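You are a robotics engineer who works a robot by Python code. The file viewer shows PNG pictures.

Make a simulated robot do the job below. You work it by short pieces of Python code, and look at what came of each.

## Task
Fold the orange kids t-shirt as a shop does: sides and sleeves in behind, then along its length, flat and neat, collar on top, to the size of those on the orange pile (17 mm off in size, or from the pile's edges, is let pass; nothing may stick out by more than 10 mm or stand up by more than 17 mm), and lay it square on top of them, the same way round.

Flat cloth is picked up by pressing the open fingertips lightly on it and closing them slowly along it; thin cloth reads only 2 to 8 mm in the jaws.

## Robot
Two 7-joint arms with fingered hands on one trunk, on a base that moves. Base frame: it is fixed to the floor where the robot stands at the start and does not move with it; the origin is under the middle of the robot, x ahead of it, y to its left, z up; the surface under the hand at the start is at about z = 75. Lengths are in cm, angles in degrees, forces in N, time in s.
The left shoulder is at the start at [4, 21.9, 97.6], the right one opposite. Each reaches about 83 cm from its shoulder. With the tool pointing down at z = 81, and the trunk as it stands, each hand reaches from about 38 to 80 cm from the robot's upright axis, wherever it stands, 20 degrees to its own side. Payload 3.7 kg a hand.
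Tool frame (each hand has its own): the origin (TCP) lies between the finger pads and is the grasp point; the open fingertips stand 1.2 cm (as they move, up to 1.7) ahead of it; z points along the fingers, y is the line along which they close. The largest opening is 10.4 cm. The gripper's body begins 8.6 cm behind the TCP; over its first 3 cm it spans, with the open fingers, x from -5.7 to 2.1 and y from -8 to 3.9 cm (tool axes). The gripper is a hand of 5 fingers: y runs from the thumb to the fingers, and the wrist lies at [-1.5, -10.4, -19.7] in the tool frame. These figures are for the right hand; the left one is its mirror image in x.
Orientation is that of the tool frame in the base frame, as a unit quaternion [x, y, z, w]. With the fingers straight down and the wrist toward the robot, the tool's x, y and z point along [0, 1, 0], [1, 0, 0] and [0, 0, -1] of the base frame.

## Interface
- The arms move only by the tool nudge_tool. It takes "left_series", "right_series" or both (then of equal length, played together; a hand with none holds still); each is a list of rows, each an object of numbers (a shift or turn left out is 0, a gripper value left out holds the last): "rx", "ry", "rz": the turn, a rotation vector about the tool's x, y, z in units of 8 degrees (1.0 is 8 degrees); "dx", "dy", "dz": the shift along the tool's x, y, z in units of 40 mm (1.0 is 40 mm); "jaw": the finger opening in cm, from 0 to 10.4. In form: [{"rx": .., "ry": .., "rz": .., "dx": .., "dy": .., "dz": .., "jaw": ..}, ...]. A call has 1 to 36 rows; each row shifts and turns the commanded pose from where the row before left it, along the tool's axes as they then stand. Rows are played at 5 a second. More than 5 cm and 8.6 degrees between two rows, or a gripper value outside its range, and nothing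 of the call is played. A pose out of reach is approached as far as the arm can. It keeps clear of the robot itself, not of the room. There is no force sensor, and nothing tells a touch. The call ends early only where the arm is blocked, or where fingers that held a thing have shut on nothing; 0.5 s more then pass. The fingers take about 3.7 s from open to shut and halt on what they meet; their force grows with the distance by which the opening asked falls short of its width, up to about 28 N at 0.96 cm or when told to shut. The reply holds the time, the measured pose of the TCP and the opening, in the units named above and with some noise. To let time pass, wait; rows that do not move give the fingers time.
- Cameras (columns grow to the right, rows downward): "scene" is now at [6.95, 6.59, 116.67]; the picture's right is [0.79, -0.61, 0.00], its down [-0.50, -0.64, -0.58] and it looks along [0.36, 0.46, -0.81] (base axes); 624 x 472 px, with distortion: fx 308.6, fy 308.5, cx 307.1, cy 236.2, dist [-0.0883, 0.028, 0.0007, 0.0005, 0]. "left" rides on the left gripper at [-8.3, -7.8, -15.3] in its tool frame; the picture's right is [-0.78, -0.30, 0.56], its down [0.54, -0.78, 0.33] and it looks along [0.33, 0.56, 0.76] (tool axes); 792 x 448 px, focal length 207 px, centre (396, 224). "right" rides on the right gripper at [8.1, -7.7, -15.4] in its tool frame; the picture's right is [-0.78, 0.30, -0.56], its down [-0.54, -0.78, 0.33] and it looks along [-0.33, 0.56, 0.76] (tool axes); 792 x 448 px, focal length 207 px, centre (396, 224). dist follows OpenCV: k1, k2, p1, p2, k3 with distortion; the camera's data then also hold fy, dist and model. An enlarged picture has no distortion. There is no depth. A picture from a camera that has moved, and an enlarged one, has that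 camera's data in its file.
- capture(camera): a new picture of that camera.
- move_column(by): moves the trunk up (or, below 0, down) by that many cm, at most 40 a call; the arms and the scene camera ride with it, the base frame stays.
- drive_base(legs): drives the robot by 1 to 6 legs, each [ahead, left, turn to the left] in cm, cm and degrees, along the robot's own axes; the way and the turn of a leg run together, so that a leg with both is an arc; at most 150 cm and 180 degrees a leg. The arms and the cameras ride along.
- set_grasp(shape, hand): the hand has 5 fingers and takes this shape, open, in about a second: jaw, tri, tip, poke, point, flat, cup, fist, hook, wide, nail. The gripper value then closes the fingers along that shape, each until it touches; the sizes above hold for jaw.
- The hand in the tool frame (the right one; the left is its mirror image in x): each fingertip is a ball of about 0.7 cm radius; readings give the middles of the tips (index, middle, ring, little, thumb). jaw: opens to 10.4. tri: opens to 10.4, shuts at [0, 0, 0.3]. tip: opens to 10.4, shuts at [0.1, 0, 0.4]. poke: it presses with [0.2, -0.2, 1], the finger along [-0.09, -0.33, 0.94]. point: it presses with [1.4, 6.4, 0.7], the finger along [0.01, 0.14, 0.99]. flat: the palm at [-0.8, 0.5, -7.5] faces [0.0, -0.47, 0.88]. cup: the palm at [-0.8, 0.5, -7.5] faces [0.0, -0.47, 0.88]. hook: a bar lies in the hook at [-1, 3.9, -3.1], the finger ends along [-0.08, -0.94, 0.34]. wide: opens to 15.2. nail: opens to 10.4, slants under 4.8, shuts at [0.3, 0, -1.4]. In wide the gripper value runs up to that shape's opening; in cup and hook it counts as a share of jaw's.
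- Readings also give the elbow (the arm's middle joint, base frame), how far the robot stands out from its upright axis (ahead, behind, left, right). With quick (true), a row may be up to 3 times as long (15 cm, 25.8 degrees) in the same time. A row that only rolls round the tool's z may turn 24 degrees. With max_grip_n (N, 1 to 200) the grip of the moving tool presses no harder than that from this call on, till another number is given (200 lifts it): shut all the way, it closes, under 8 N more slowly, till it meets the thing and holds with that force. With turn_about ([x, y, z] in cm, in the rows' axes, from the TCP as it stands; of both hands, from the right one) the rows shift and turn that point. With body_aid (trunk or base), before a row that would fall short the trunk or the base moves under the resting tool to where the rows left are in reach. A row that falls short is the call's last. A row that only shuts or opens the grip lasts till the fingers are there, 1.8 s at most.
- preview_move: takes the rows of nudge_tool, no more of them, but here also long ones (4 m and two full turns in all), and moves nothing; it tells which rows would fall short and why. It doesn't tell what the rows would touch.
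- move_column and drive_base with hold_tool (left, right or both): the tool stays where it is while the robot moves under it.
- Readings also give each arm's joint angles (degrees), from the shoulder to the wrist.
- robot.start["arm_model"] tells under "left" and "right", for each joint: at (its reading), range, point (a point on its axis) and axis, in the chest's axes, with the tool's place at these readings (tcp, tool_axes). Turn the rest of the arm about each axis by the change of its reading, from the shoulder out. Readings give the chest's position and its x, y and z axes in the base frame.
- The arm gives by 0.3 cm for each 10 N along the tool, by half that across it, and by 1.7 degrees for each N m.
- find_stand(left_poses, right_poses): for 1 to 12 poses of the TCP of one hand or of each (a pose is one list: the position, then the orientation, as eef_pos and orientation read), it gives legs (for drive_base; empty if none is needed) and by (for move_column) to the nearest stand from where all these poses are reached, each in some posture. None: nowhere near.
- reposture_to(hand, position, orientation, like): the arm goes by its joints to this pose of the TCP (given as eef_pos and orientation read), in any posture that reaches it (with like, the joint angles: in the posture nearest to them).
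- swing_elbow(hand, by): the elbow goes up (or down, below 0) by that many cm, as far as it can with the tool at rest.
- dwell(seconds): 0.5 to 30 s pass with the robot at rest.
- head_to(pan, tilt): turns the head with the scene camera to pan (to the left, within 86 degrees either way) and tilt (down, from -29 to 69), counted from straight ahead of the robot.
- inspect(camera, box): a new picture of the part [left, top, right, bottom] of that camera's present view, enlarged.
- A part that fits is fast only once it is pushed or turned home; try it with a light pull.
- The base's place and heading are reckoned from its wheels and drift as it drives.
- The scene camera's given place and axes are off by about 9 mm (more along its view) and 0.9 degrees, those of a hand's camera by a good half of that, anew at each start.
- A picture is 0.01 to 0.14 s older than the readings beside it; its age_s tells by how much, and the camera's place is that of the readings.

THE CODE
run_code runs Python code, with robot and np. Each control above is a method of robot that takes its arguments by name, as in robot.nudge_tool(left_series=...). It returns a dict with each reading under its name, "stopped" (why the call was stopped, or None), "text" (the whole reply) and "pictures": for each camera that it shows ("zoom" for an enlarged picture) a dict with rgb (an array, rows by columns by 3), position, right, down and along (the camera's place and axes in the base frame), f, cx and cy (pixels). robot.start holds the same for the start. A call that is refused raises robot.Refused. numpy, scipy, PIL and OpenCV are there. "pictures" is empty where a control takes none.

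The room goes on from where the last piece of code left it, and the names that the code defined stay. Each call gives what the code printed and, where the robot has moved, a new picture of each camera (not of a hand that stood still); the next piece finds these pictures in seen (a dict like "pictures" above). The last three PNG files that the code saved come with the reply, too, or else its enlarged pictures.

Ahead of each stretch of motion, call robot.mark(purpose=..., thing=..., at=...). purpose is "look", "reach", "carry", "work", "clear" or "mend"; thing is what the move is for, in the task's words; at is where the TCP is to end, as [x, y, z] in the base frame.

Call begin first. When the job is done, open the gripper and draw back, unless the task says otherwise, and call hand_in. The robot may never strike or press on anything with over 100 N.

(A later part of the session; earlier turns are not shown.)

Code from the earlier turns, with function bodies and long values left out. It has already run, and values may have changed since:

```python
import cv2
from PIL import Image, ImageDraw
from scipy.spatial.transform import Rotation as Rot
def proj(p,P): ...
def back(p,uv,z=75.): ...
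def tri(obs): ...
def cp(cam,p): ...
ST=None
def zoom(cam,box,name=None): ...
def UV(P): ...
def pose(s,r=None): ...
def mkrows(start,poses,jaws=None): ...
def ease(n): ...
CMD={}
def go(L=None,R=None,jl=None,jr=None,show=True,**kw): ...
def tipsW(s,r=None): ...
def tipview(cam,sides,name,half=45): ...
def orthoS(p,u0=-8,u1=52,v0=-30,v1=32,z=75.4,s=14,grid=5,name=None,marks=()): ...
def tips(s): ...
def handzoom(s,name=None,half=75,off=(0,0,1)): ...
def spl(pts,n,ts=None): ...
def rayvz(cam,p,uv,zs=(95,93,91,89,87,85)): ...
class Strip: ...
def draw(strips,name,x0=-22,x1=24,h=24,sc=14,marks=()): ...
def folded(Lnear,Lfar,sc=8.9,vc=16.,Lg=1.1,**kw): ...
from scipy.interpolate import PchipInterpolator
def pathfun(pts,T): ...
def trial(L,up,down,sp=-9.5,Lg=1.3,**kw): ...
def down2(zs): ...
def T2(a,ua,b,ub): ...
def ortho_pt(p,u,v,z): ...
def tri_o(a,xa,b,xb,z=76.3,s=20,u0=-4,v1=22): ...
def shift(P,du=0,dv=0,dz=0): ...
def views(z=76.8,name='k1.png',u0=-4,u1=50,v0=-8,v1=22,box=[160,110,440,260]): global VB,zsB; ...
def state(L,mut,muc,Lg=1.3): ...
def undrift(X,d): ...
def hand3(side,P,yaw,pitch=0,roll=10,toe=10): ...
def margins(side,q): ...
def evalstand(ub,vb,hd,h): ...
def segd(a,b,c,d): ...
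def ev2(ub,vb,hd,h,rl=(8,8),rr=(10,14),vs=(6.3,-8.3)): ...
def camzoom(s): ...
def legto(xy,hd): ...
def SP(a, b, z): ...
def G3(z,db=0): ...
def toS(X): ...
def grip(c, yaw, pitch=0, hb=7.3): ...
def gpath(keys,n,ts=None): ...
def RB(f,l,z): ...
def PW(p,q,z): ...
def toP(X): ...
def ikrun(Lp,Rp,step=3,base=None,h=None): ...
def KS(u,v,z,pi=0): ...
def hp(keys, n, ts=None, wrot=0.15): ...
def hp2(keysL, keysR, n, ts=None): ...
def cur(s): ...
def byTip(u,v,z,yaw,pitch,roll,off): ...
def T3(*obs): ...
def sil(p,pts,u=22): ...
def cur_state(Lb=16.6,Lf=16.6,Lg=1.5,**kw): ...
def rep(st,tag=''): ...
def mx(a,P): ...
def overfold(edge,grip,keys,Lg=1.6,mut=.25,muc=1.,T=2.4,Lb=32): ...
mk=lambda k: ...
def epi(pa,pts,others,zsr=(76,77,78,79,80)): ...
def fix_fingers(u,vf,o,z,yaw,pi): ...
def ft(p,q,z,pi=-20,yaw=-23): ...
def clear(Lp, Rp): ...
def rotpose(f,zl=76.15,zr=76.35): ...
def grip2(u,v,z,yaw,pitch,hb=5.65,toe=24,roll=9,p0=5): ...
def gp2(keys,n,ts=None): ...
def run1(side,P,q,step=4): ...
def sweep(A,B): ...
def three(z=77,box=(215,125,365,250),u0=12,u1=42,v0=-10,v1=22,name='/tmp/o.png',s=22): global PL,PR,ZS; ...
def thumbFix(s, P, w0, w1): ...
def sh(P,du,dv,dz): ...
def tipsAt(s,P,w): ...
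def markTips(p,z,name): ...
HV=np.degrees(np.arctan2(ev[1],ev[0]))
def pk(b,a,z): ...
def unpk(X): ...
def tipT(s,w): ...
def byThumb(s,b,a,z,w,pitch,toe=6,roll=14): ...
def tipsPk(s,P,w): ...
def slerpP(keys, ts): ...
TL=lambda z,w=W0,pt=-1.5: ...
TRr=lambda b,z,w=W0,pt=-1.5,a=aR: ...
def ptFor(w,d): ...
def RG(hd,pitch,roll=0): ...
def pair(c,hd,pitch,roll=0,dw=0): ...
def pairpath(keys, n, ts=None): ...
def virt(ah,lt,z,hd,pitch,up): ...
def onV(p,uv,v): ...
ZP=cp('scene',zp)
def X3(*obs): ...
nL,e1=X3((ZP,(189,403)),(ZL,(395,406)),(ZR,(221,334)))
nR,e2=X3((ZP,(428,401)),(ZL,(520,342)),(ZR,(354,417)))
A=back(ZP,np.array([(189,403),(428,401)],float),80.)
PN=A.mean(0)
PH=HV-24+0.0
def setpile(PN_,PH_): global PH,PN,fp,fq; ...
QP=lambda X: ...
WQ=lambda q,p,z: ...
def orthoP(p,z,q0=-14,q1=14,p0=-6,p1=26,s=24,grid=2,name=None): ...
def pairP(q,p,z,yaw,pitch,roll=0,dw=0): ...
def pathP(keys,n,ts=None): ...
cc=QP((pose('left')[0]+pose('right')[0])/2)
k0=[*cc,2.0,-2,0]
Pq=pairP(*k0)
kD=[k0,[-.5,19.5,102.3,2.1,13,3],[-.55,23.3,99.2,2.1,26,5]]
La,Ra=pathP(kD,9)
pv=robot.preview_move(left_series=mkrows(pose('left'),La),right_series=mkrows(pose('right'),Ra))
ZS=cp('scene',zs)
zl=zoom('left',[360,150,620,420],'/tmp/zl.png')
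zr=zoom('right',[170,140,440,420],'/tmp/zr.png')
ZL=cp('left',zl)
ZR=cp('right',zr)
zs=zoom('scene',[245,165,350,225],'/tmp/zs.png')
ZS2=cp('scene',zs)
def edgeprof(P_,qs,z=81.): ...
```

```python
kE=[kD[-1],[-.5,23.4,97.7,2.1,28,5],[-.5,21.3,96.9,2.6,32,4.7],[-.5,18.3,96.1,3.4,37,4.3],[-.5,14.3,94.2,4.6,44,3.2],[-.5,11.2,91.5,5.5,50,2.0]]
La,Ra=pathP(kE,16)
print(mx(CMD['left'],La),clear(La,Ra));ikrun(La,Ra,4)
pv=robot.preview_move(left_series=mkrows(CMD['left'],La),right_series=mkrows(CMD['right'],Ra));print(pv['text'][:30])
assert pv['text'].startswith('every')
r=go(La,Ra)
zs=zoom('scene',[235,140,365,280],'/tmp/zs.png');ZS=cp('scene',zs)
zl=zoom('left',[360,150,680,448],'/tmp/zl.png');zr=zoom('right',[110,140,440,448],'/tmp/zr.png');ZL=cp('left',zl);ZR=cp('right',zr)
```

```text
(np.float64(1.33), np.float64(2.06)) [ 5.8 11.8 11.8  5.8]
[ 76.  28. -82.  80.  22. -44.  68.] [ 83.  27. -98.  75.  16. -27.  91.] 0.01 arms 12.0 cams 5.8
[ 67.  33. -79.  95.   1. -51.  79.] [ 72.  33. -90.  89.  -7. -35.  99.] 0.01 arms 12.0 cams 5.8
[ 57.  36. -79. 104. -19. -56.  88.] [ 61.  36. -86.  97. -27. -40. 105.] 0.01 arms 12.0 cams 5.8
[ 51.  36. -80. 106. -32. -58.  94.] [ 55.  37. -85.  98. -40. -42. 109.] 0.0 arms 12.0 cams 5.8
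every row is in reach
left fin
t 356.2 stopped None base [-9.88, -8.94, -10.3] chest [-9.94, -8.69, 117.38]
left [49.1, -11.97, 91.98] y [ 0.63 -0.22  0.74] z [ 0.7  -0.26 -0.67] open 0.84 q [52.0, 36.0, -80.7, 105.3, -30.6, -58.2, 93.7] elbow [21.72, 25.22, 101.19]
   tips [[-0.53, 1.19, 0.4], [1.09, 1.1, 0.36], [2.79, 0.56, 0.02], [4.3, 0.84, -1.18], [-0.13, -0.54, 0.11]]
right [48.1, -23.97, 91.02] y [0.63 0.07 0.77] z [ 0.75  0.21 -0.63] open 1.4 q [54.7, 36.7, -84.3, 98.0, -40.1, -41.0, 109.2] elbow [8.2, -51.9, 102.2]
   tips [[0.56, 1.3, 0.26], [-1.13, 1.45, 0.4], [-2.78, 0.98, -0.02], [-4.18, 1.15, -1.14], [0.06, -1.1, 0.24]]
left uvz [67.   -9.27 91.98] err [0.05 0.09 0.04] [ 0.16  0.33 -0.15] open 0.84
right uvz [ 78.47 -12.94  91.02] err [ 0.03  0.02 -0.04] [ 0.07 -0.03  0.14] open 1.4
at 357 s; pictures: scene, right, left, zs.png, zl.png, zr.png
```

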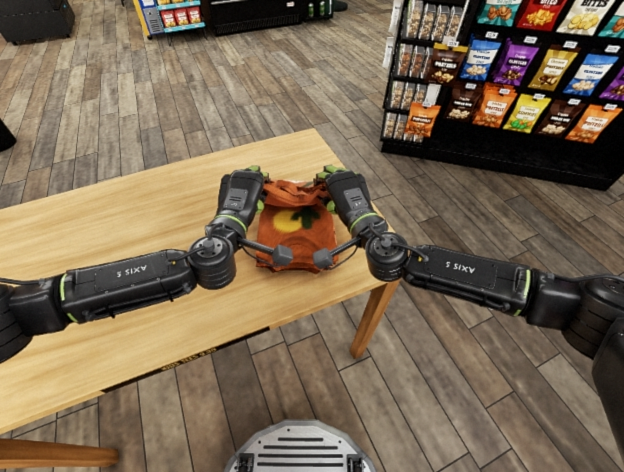

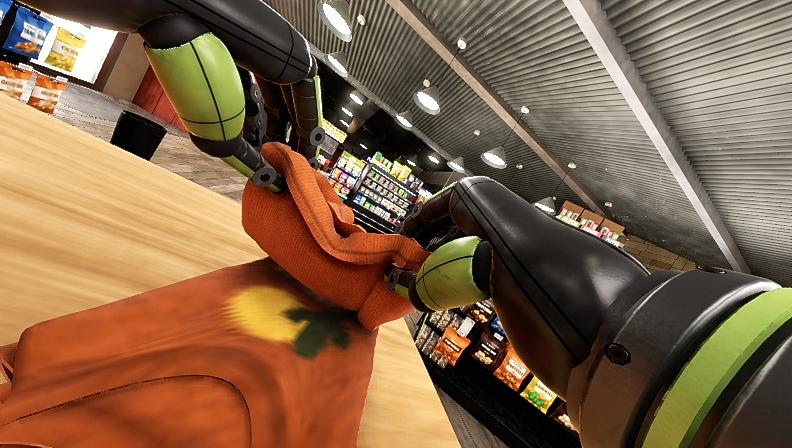

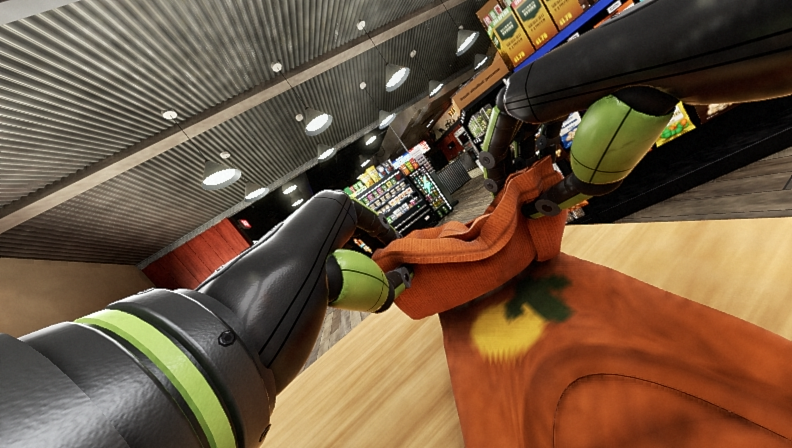

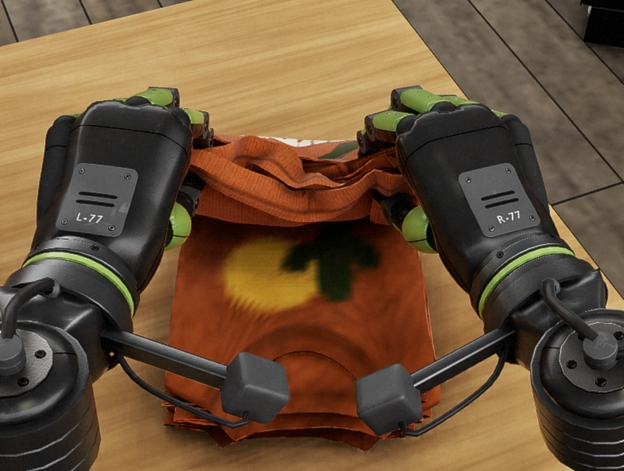

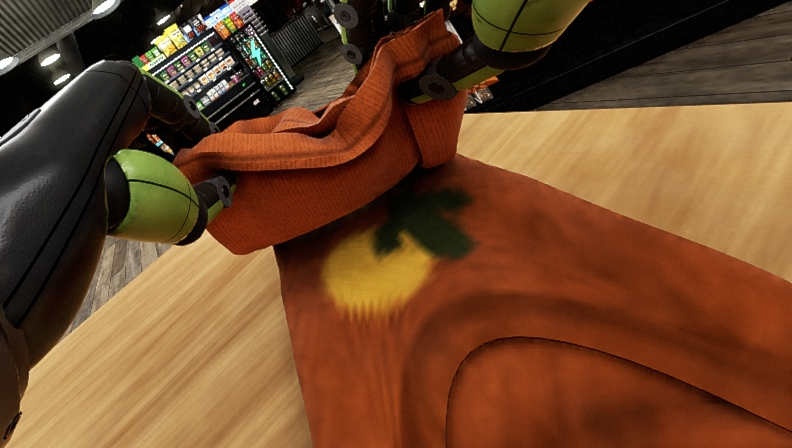

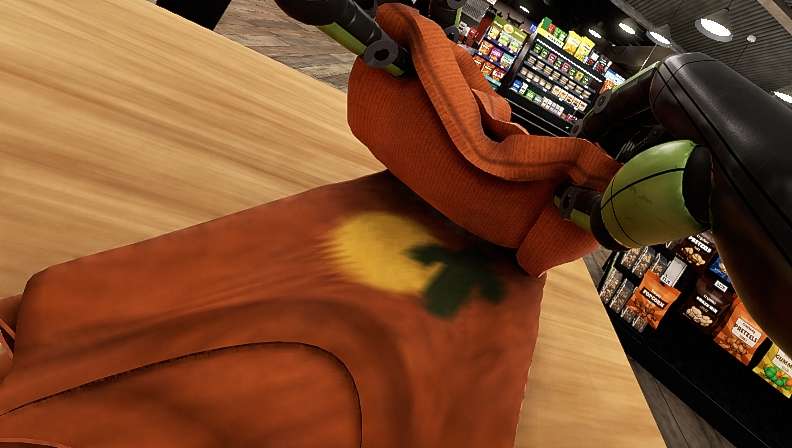

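```python
print(orthoP(ZS,80.3,name='/tmp/o3.png').shape)
kF=[kE[-1],[-.5,9.3,89.2,6.0,52,.8],[-.5,7.9,86.6,6.3,52,-.4]]
La,Ra=pathP(kF,6)
r=go(La,Ra)
zs=zoom('scene',[235,160,365,280],'/tmp/zs.png');ZS=cp('scene',zs)
Image.fromarray(np.hstack([np.array(Image.open('/tmp/o3.png')),orthoP(ZS,83)])).save('/tmp/o.png')
for s in('left','right'): print(s,QP(pose(s)[0]).round(2),np.array([QP(t) for t in tipsW(s)]).round(1).tolist())
```

```text
(768, 672, 3)
t 360.6 stopped None base [-9.88, -8.94, -10.3] chest [-9.96, -8.67, 117.44]
left [45.8, -11.39, 86.77] y [ 0.61 -0.18  0.77] z [ 0.72 -0.28 -0.63] open 0.84 q [43.0, 35.3, -82.5, 103.3, -45.6, -60.4, 103.6] elbow [18.98, 25.31, 97.9]
   tips [[-0.53, 1.19, 0.4], [1.09, 1.1, 0.36], [2.79, 0.56, 0.02], [4.3, 0.84, -1.18], [-0.13, -0.54, 0.11]]
right [45.02, -23.47, 86.35] y [0.61 0.11 0.79] z [ 0.76  0.19 -0.62] open 1.4 q [47.6, 36.5, -85.7, 97.0, -52.9, -43.6, 114.1] elbow [6.18, -51.39, 99.62]
   tips [[0.56, 1.3, 0.26], [-1.13, 1.45, 0.4], [-2.78, 0.98, -0.02], [-4.18, 1.15, -1.14], [0.06, -1.1, 0.24]]
left uvz [ 65.69 -12.35  86.77] err [ 0.09  0.11 -0.02] [-0.03  0.44 -0.2 ] open 0.84
right uvz [ 77.29 -15.83  86.35] err [ 0.11 -0.   -0.06] [ 0.23  0.09 -0.26] open 1.4
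left [-6.59  7.38 86.77] [[-5.9, 8.3, 87.5], [-7.5, 8.5, 87.3], [-9.3, 8.2, 87.1], [-10.9, 7.8, 88.0], [-6.5, 7.1, 86.3]]
right [ 5.45  8.61 86.35] [[4.6, 9.3, 87.2], [6.1, 10.2, 87.2], [7.8, 10.2, 87.0], [9.4, 10.0, 87.8], [5.6, 8.1, 85.3]]
at 361 s; pictures: scene, right, left, o3.png, zs.png, o.png
```

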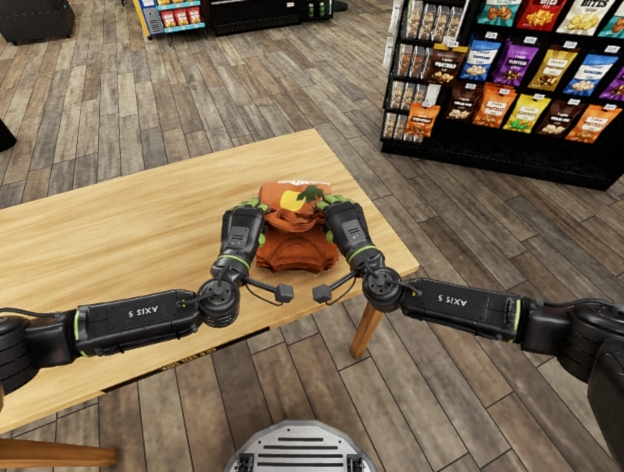

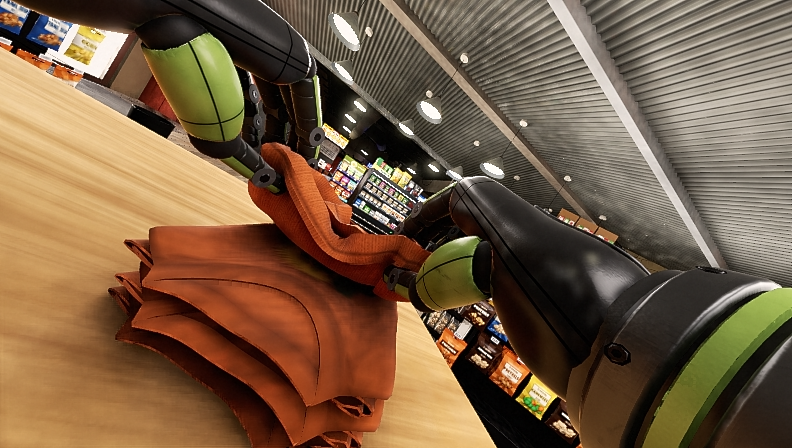

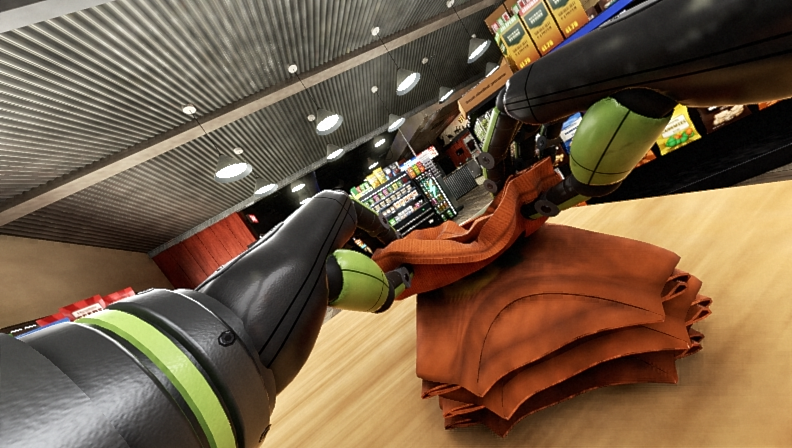

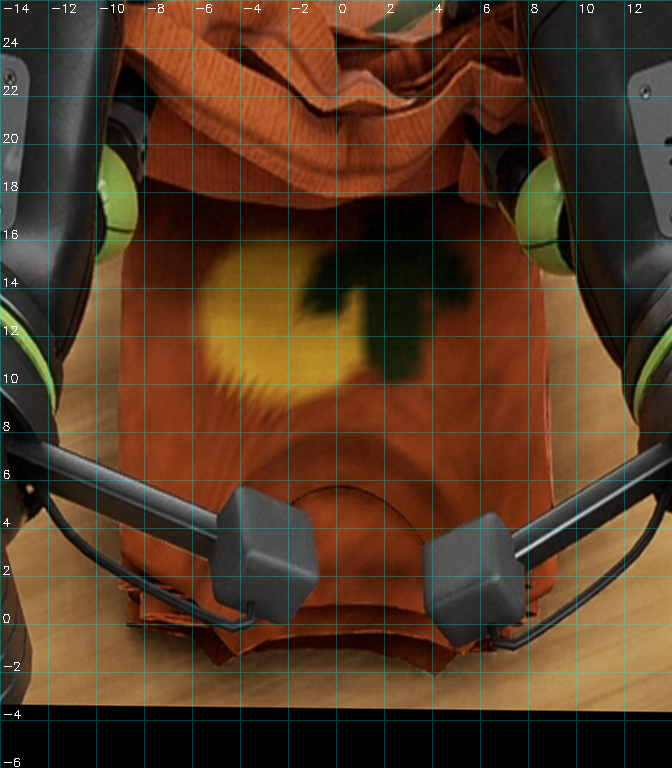

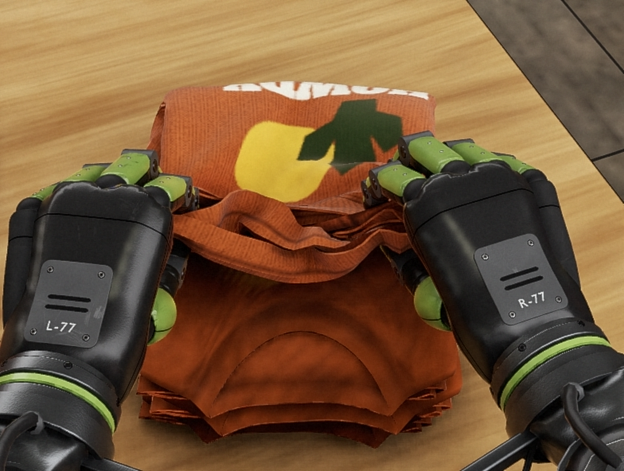

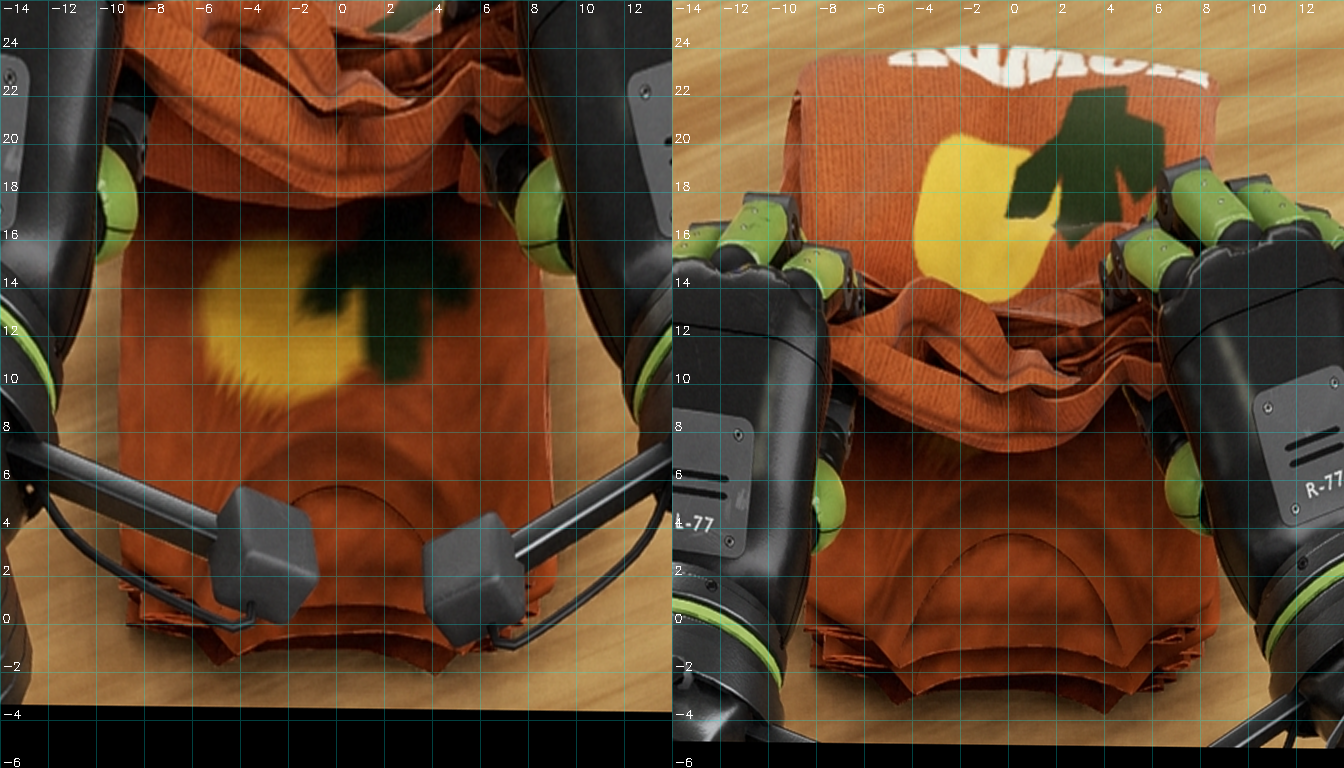

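```python
kG=[kF[-1],[-.5,7.1,85.4,6.4,53,-.9],[-.5,6.3,84.2,6.5,54,-1.3]]
La,Ra=pathP(kG,5)
r=go(La,Ra)
zs=zoom('scene',[235,160,365,280],'/tmp/zs.png');ZS=cp('scene',zs)
zl=zoom('left',[360,150,720,448],'/tmp/zl.png');zr=zoom('right',[70,140,440,448],'/tmp/zr.png');ZL=cp('left',zl);ZR=cp('right',zr)
Image.fromarray(np.hstack([orthoP(ZS,80),orthoP(ZS,83.3)])).save('/tmp/o.png')
for s in('left','right'): print(s,QP(pose(s)[0]).round(2),np.array([QP(t) for t in tipsW(s)]).round(1).tolist())
```

```text
t 362.0 stopped None base [-9.88, -8.94, -10.3] chest [-9.98, -8.67, 117.44]
left [44.21, -11.08, 84.26] y [ 0.58 -0.16  0.8 ] z [ 0.75 -0.29 -0.6 ] open 0.84 q [38.6, 34.3, -83.4, 100.6, -54.2, -62.0, 108.7] elbow [17.51, 25.1, 96.31]
   tips [[-0.53, 1.19, 0.4], [1.09, 1.1, 0.36], [2.79, 0.56, 0.02], [4.3, 0.84, -1.18], [-0.13, -0.54, 0.11]]
right [43.43, -23.21, 84.06] y [0.58 0.13 0.8 ] z [ 0.78  0.18 -0.6 ] open 1.4 q [43.7, 36.0, -86.1, 95.4, -61.0, -45.3, 117.4] elbow [5.1, -51.0, 98.21]
   tips [[0.56, 1.3, 0.26], [-1.13, 1.45, 0.4], [-2.78, 0.98, -0.02], [-4.18, 1.15, -1.14], [0.06, -1.1, 0.24]]
left uvz [ 65.03 -13.83  84.26] err [ 0.11  0.15 -0.04] [0.01 0.06 0.08] open 0.84
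right uvz [ 76.68 -17.32  84.06] err [ 0.07 -0.   -0.04] [-0.07  0.14 -0.16] open 1.4
left [-6.63  5.76 84.26] [[-6.0, 6.7, 85.0], [-7.6, 6.9, 84.9], [-9.3, 6.6, 84.6], [-11.0, 6.0, 85.4], [-6.5, 5.5, 83.8]]
right [ 5.46  6.99 84.06] [[4.6, 7.7, 85.0], [6.1, 8.5, 85.0], [7.8, 8.6, 84.9], [9.4, 8.4, 85.7], [5.6, 6.5, 83.0]]
at 362 s; pictures: scene, right, left, zl.png, zr.png, o.png
```

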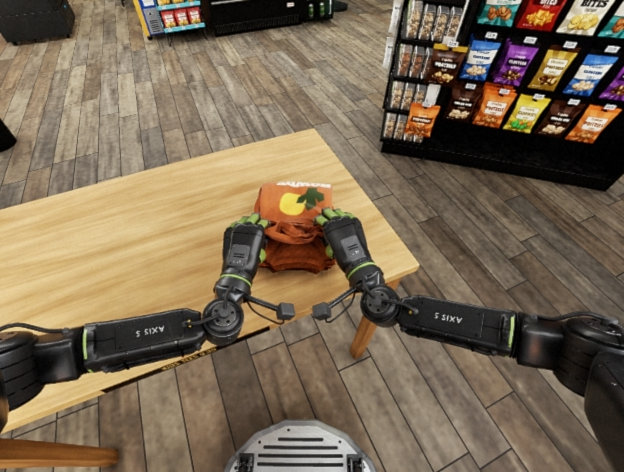

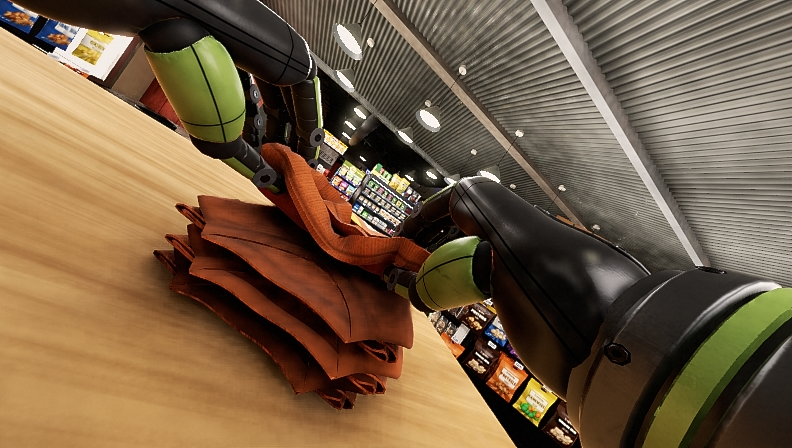

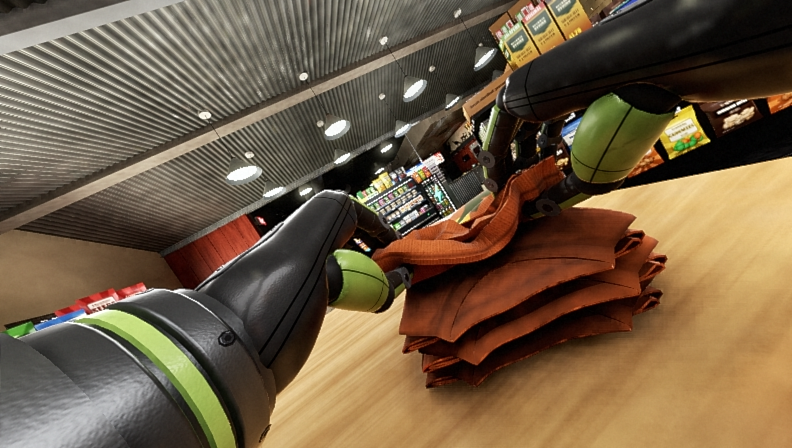

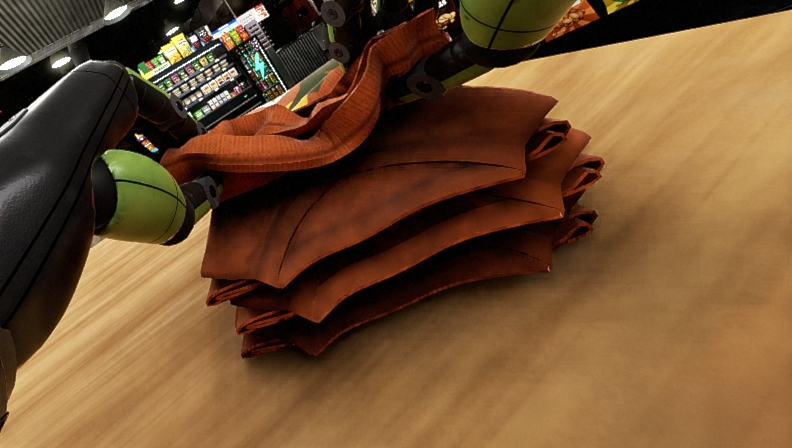

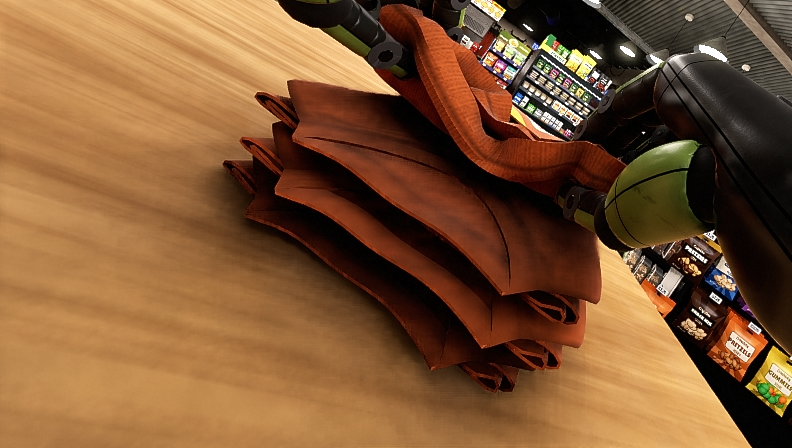

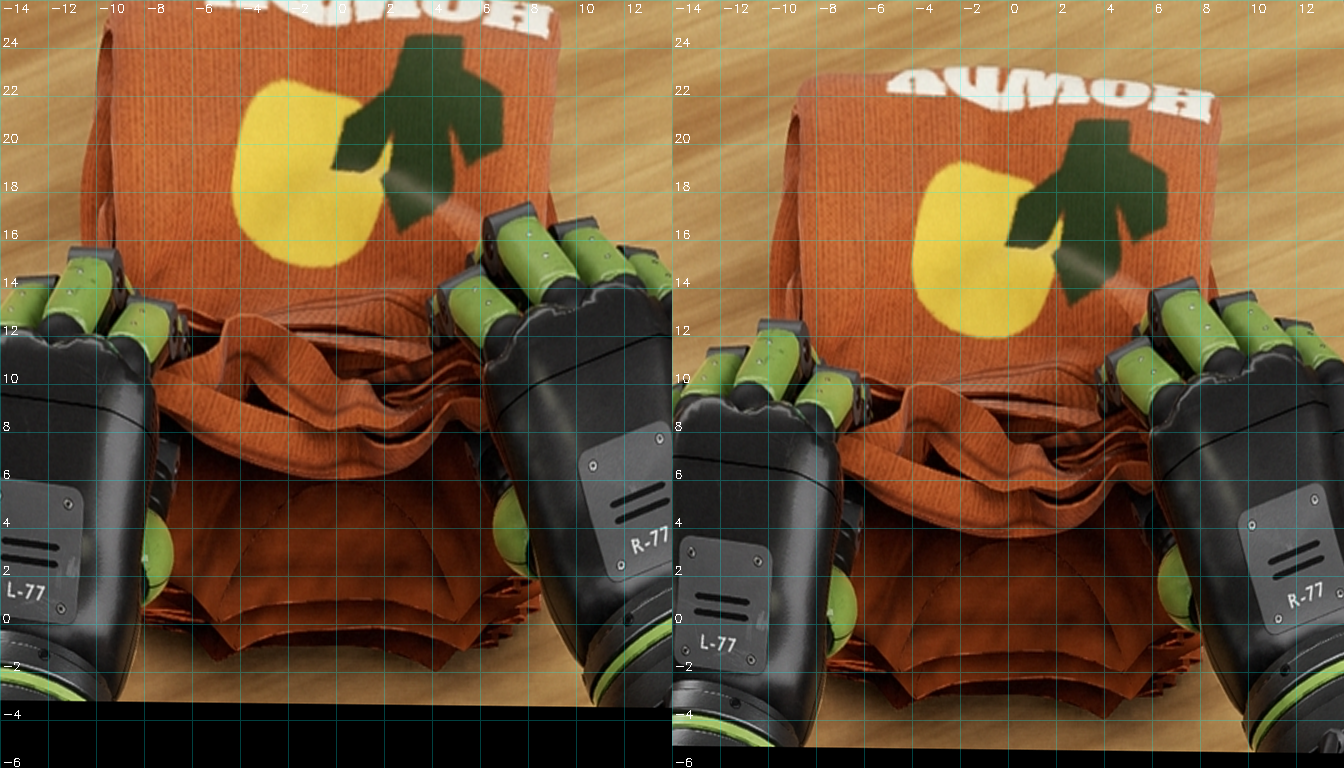

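```python
kG2=[kG[-1],[-.4,5.6,84.25,6.3,54,-1.3],[-.3,4.9,84.1,6.1,54,-1.3]]
La,Ra=pathP(kG2,4)
r=go(La,Ra,show=False)
zs=zoom('scene',[235,160,365,280],'/tmp/zs.png');ZS=cp('scene',zs)
Image.fromarray(np.hstack([orthoP(ZS,80),orthoP(ZS,83.3)])).save('/tmp/o.png')
zs3=zoom('scene',[262,205,335,255],'/tmp/zs3.png')
for s in('left','right'): print(s,QP(pose(s)[0]).round(2),np.array([QP(t) for t in tipsW(s)]).round(1).tolist())
```

```text
left uvz [ 64.72 -15.2   84.25] err [0.08 0.12 0.05] [0.06 0.15 0.02] open 0.84
right uvz [ 76.25 -18.68  83.93] err [ 0.11  0.07 -0.07] [-0.07  0.14  0.24] open 1.4
left [-6.4   4.38 84.25] [[-5.7, 5.3, 85.0], [-7.3, 5.5, 84.9], [-9.1, 5.2, 84.6], [-10.8, 4.7, 85.4], [-6.3, 4.1, 83.8]]
right [ 5.59  5.58 83.93] [[4.7, 6.3, 84.8], [6.2, 7.1, 84.9], [7.9, 7.2, 84.7], [9.5, 7.0, 85.5], [5.7, 5.1, 82.9]]
at 364 s; pictures: scene, right, left, zs.png, o.png, zs3.png
```

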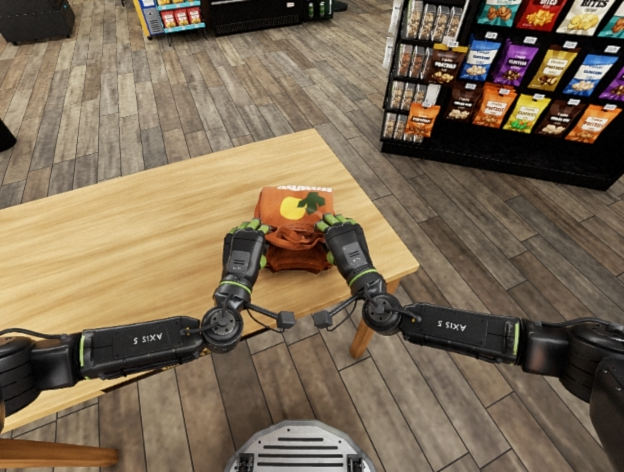

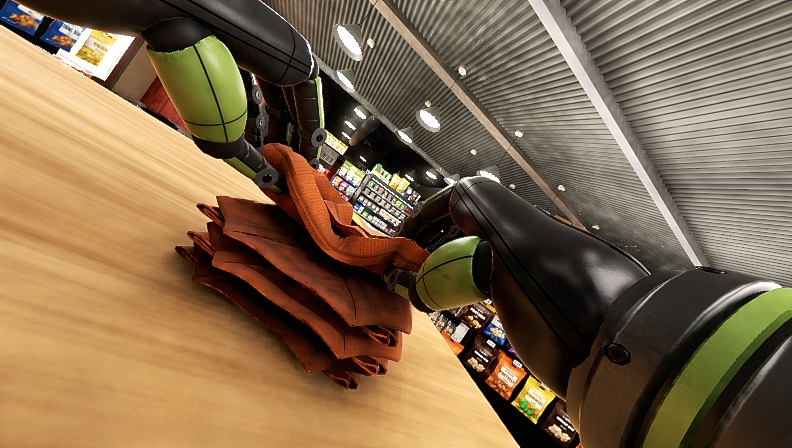

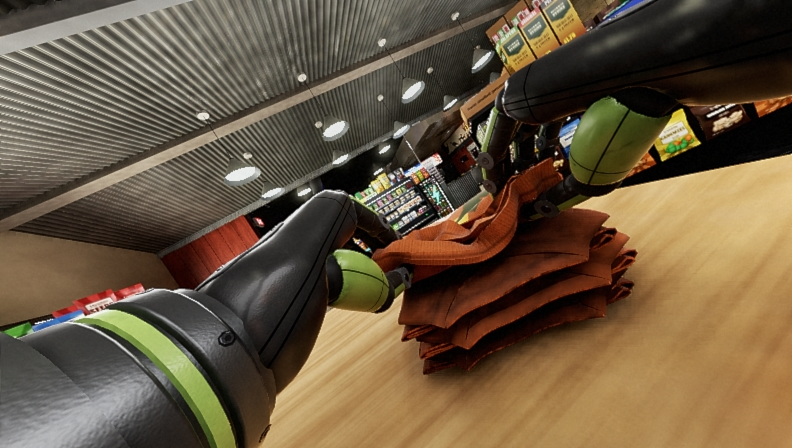

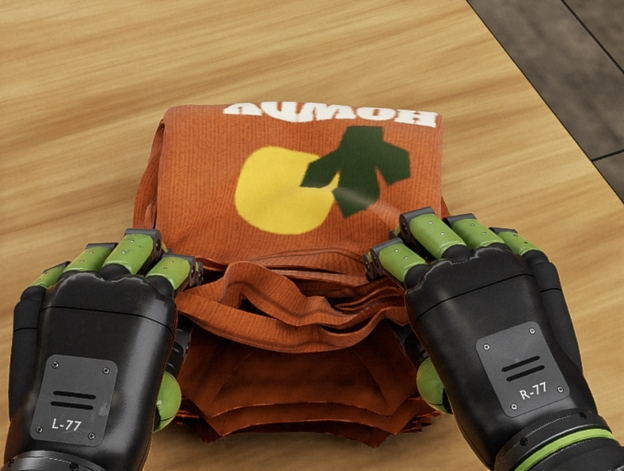

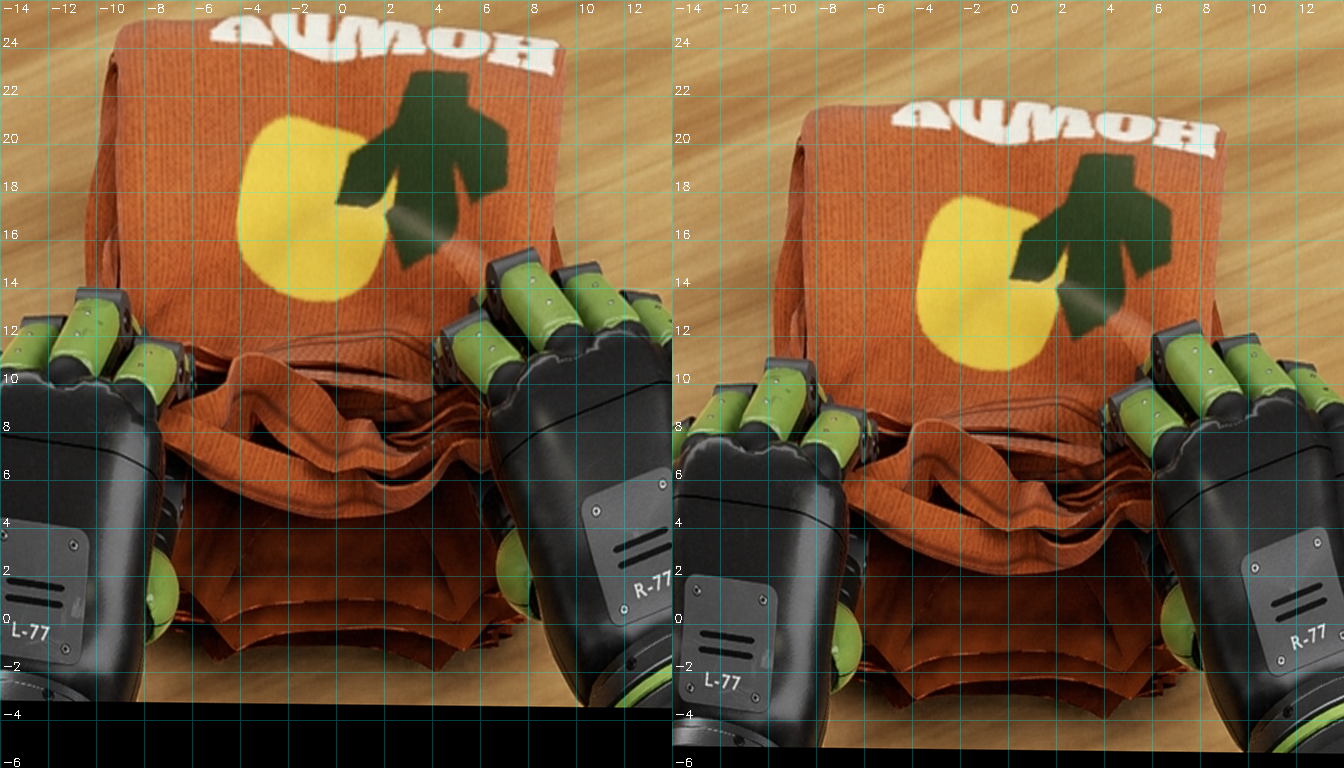

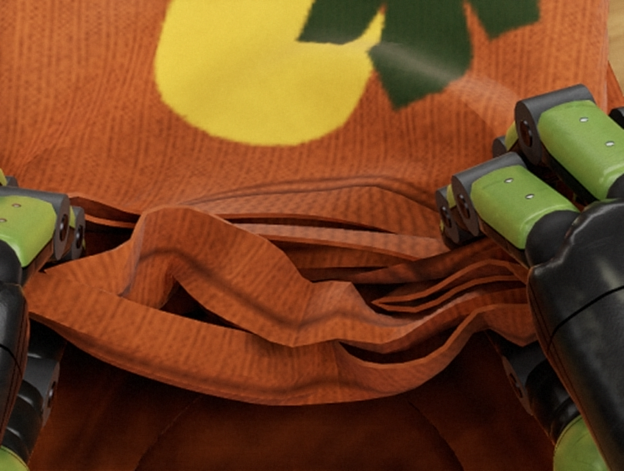

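```python
M0={s:QP(CMD[s][0]+CMD[s][1]@np.array(ST[s+'_fingertips'][1])) for s in('left','right')};print(M0)
def byMid(s,q,p,z,w,pitch,yaw=6.1,roll=-1.3):
    Rm=pairP(0,0,0,yaw,pitch,roll)[0 if s=='left' else 1][1];return (WQ(q,p,z)-Rm@tipT(s,w)[1],Rm)
def tipsQ(s,P,w): return np.array([QP(P[0]+P[1]@t) for t in tipT(s,w)])
steps=[(1.4,50,0,85.05),(1.8,44,-.1,85.0),(2.3,38,-.4,84.9),(2.8,32,-.8,84.7),(3.3,27,-1.3,84.5),(3.8,22,-2.0,84.25)]
La=[byMid('left',M0['left'][0],M0['left'][1]+d*.85,z,w,pt) for w,pt,d,z in steps];Ra=[byMid('right',M0['right'][0]+.1*i,M0['right'][1]+d*1.1,z,w,pt) for i,(w,pt,d,z) in enumerate(steps)]
J=[s[0] for s in steps]
for l_,r_,w in zip(La,Ra,J): print(tipsQ('left',l_,w)[[0,2,4]].round(1).tolist(),tipsQ('right',r_,w)[[0,2,4]].round(1).tolist())
print(mx(CMD['left'],La),mx(CMD['right'],Ra),clear(La,Ra))
pv=robot.preview_move(left_series=mkrows(CMD['left'],La),right_series=mkrows(CMD['right'],Ra));print(pv['text'][:30])
```

```text
{'left': array([-7.21,  5.45, 84.81]), 'right': array([ 6.27,  7.  , 84.93])}
[[-5.5, 5.1, 85.1], [-8.9, 5.5, 85.2], [-6.3, 3.3, 83.0]] [[4.7, 6.3, 85.0], [7.9, 7.4, 85.3], [5.9, 4.8, 82.9]]
[[-5.5, 5.0, 85.1], [-8.9, 5.4, 85.1], [-6.3, 2.7, 82.9]] [[4.8, 6.2, 85.0], [8.0, 7.3, 85.2], [6.1, 4.2, 82.8]]
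[[-5.5, 4.8, 85.1], [-8.9, 5.2, 85.0], [-6.3, 1.9, 82.8]] [[4.9, 5.9, 85.0], [8.1, 7.0, 85.1], [6.4, 3.3, 82.7]]
[[-5.6, 4.5, 84.9], [-8.9, 4.9, 84.8], [-6.3, 0.9, 82.7]] [[5.0, 5.5, 84.8], [8.2, 6.6, 84.8], [6.6, 2.2, 82.6]]
[[-5.6, 4.1, 84.8], [-8.9, 4.5, 84.5], [-6.4, -0.1, 82.6]] [[5.1, 4.9, 84.7], [8.3, 6.0, 84.6], [6.9, 1.1, 82.5]]
[[-5.6, 3.5, 84.5], [-8.9, 3.9, 84.3], [-6.4, -1.3, 82.6]] [[5.2, 4.2, 84.5], [8.4, 5.3, 84.3], [7.1, -0.3, 82.5]]
(np.float64(0.87), np.float64(6.0)) (np.float64(1.06), np.float64(6.0)) [ 5.9 11.9 11.8  5.9]
every row is in reach
left fin
at 364 s; pictures: scene
```

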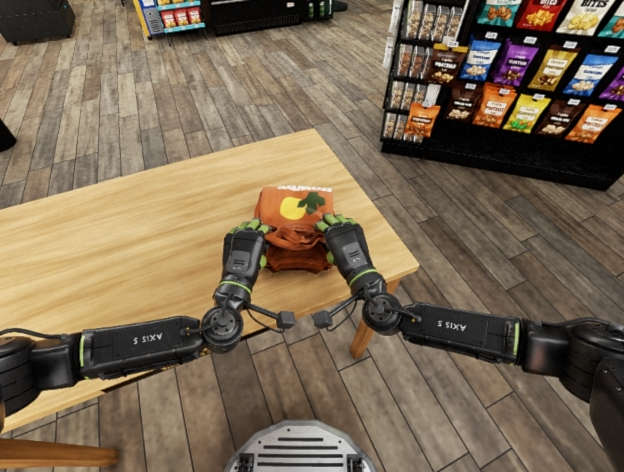

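```python
La=[CMD['left']]+La;Ra=[CMD['right']]+Ra;J=[1.4,1.7,2.0,2.4,2.8,3.3,3.8]
robot.mark(purpose='clear',thing='folded orange kids t-shirt',at=[float(x) for x in Ra[-1][0]])
r=go(La,Ra,J,J,show=False)
zs=zoom('scene',[235,160,365,280],'/tmp/zs.png');ZS=cp('scene',zs)
zl=zoom('left',[330,130,680,400],'/tmp/zl.png');zr=zoom('right',[110,120,460,400],'/tmp/zr.png');ZL=cp('left',zl);ZR=cp('right',zr)
for s in('left','right'): print(s,QP(pose(s)[0]).round(2),np.array([QP(t) for t in tipsW(s)]).round(1).tolist())
```

```text
left uvz [ 63.42 -18.24  83.81] err [ 0.07  0.09 -0.02] [-0.04  0.21  0.12] open 3.7
right uvz [ 75.71 -22.27  83.67] err [ 0.09  0.03 -0.09] [-0.21 -0.04  0.23] open 3.7
left [-6.44  1.07 83.81] [[-5.7, 3.5, 84.5], [-7.3, 3.8, 84.2], [-9.0, 3.8, 84.3], [-10.8, 3.7, 85.1], [-6.6, -1.4, 82.5]]
right [ 6.46  2.05 83.67] [[5.0, 4.2, 84.4], [6.7, 4.9, 84.2], [8.3, 5.2, 84.3], [9.9, 5.6, 85.3], [7.0, -0.3, 82.4]]
at 367 s; pictures: scene, right, left, zs.png, zl.png, zr.png
```

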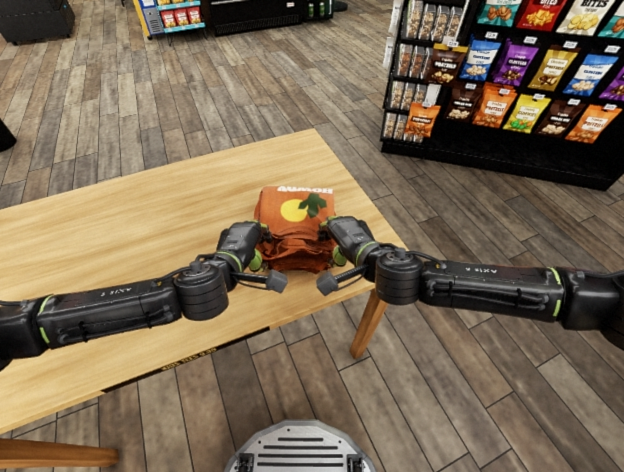

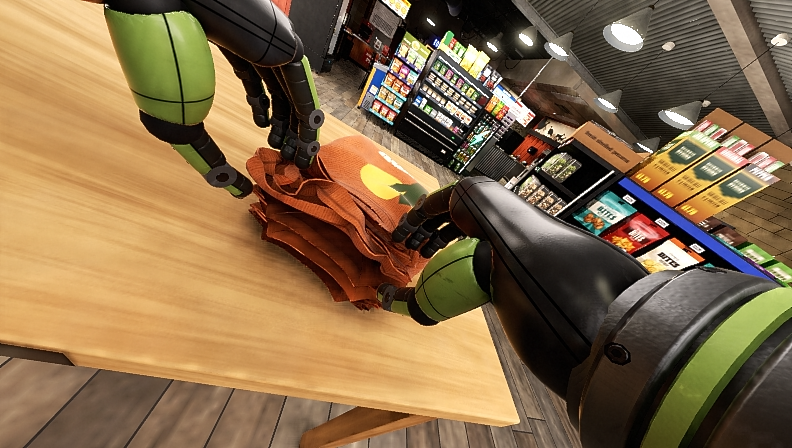

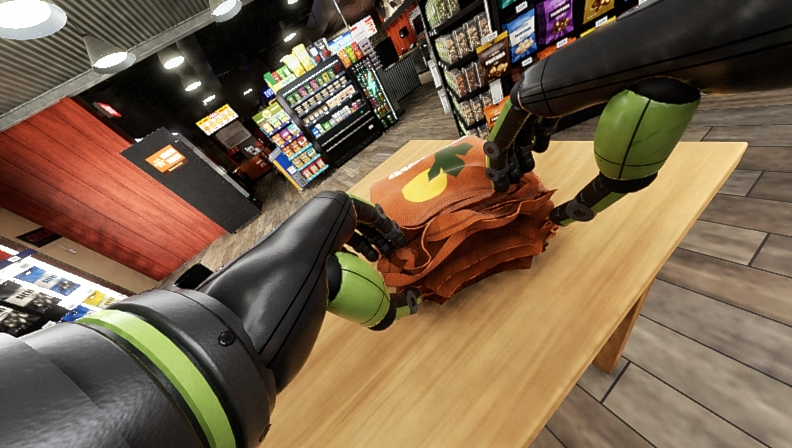

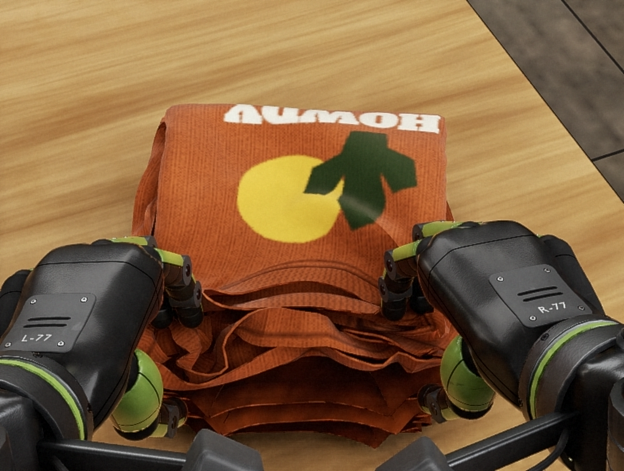

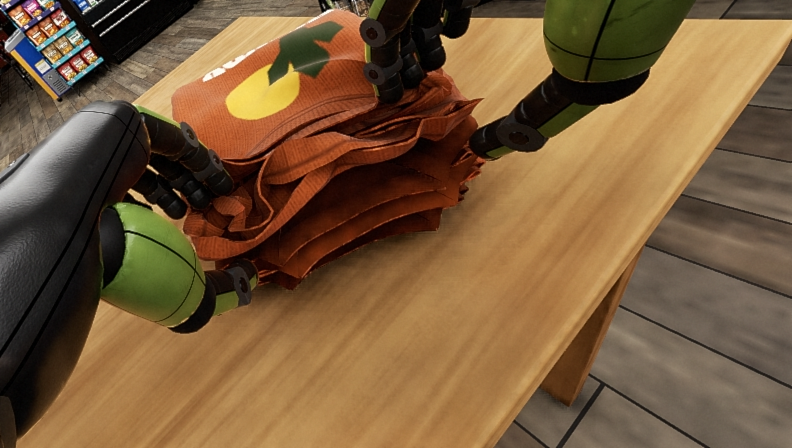

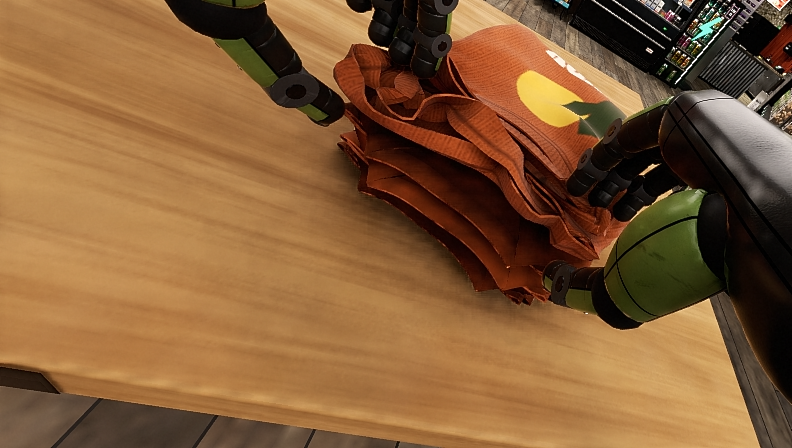

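```python
zs=zoom('scene',[258,215,340,272],'/tmp/zs.png');ZS=cp('scene',zs)
zl=zoom('left',[375,160,560,290],'/tmp/zl.png');zr=zoom('right',[255,135,440,290],'/tmp/zr.png');ZL=cp('left',zl);ZR=cp('right',zr)
print([QP(np.array(p['position'])).round(1) for p in(ZS,ZL,ZR)])
```

```text
[array([  1.4, -35.6, 136.2]), array([ -2.1, -12.2,  97.5]), array([  4.5, -11.9,  95.1])]
at 367 s; pictures: zs.png, zl.png, zr.png
```

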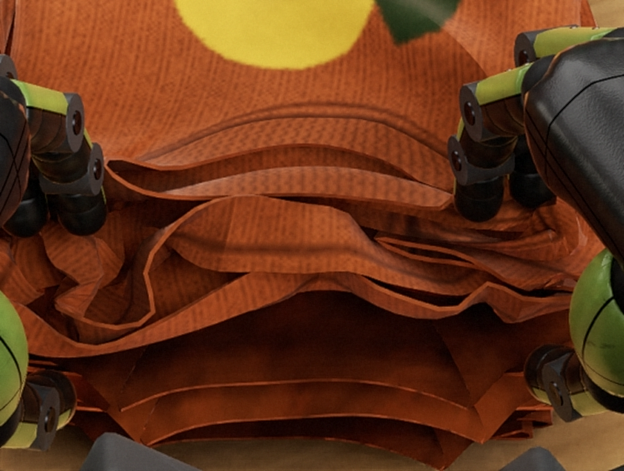

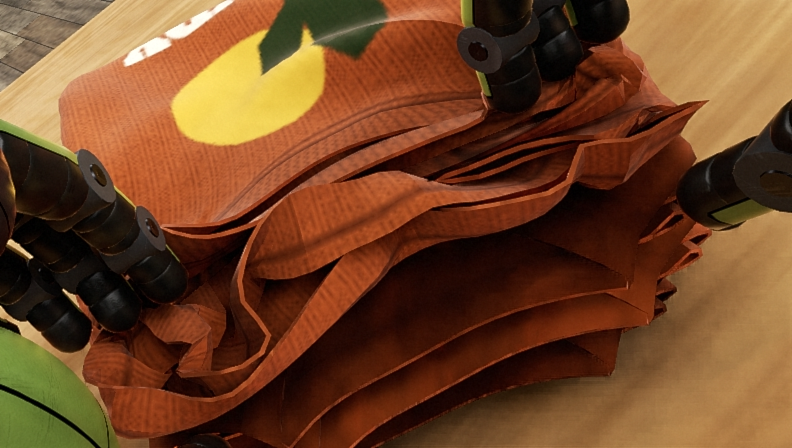

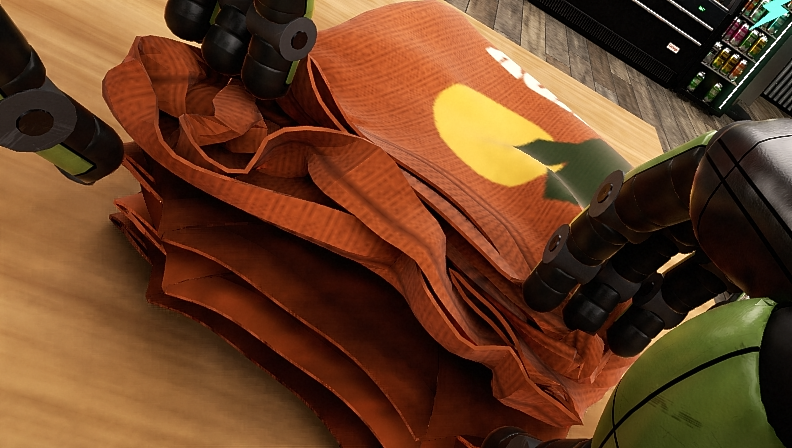

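```python
def Q3(*obs):
    X,e=X3(*obs);return QP(X).round(2),e
print('L neck pt',Q3((ZS,(107,162)),(ZL,(162,231)),(ZR,(312,58))),Q3((ZS,(107,162)),(ZL,(162,231))))
print('R neck pt',Q3((ZS,(450,205)),(ZL,(486,112))))
print('ruffle peak',Q3((ZS,(232,197)),(ZL,(312,184))))
print('ruffle kink',Q3((ZS,(152,305)),(ZL,(270,340))))
print('R flap tip',Q3((ZS,(376,241)),(ZL,(437,182))))
print('hem kink R',Q3((ZS,(488,284)),(ZL,(578,146))))
print('hem R corner',Q3((ZS,(575,297)),(ZL,(706,101))))
print('pile neck L',Q3((ZS,(122,410)),(ZL,(290,447))),'pile neck R',Q3((ZS,(474,408)),(ZL,(627,287))))
for n_,uv in(('sun near',(290,68)),('front edge',(290,143)),('back edge',(290,195)),('hem L',(70,357)),('hem mid',(320,275))):
    print(n_,[QP(back(ZS,np.array([uv],float),z)[0]).round(1).tolist() for z in(82.5,83.5,84.5)])
zs4=zoom('scene',[250,175,350,235],'/tmp/zs4.png');ZS4=cp('scene',zs4)
zl4=zoom('left',[390,135,540,225],'/tmp/zl4.png');ZL4=cp('left',zl4)
```

```text
L neck pt (array([-4.86,  3.95, 86.16]), np.float64(7.6)) (array([-4.98,  4.9 , 85.18]), np.float64(2.1))
R neck pt (array([ 4.56,  4.02, 84.12]), np.float64(3.3))
ruffle peak (array([-1.06,  2.69, 86.06]), np.float64(19.0))
ruffle kink (array([-3.85,  2.82, 81.19]), np.float64(4.2))
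R flap tip (array([ 2.5 ,  3.43, 83.23]), np.float64(4.1))
hem kink R (array([ 5.5 ,  1.56, 83.78]), np.float64(2.6))
hem R corner (array([ 7.81,  0.52, 84.38]), np.float64(8.3))
pile neck L (array([-4.94,  1.42, 77.92]), np.float64(2.4)) pile neck R (array([ 5.17, -0.13, 80.13]), np.float64(1.9))
sun near [[-0.1, 10.6, 82.5], [-0.0, 9.7, 83.5], [0.0, 8.9, 84.5]]
front edge [[-0.0, 7.7, 82.5], [-0.0, 6.9, 83.5], [0.0, 6.1, 84.5]]
back edge [[-0.0, 5.8, 82.5], [0.0, 5.0, 83.5], [0.0, 4.2, 84.5]]
hem L [[-6.0, 0.2, 82.5], [-5.9, -0.5, 83.5], [-5.7, -1.1, 84.5]]
hem mid [[0.8, 2.9, 82.5], [0.9, 2.2, 83.5], [0.9, 1.5, 84.5]]
at 367 s; pictures: zs4.png, zl4.png
```

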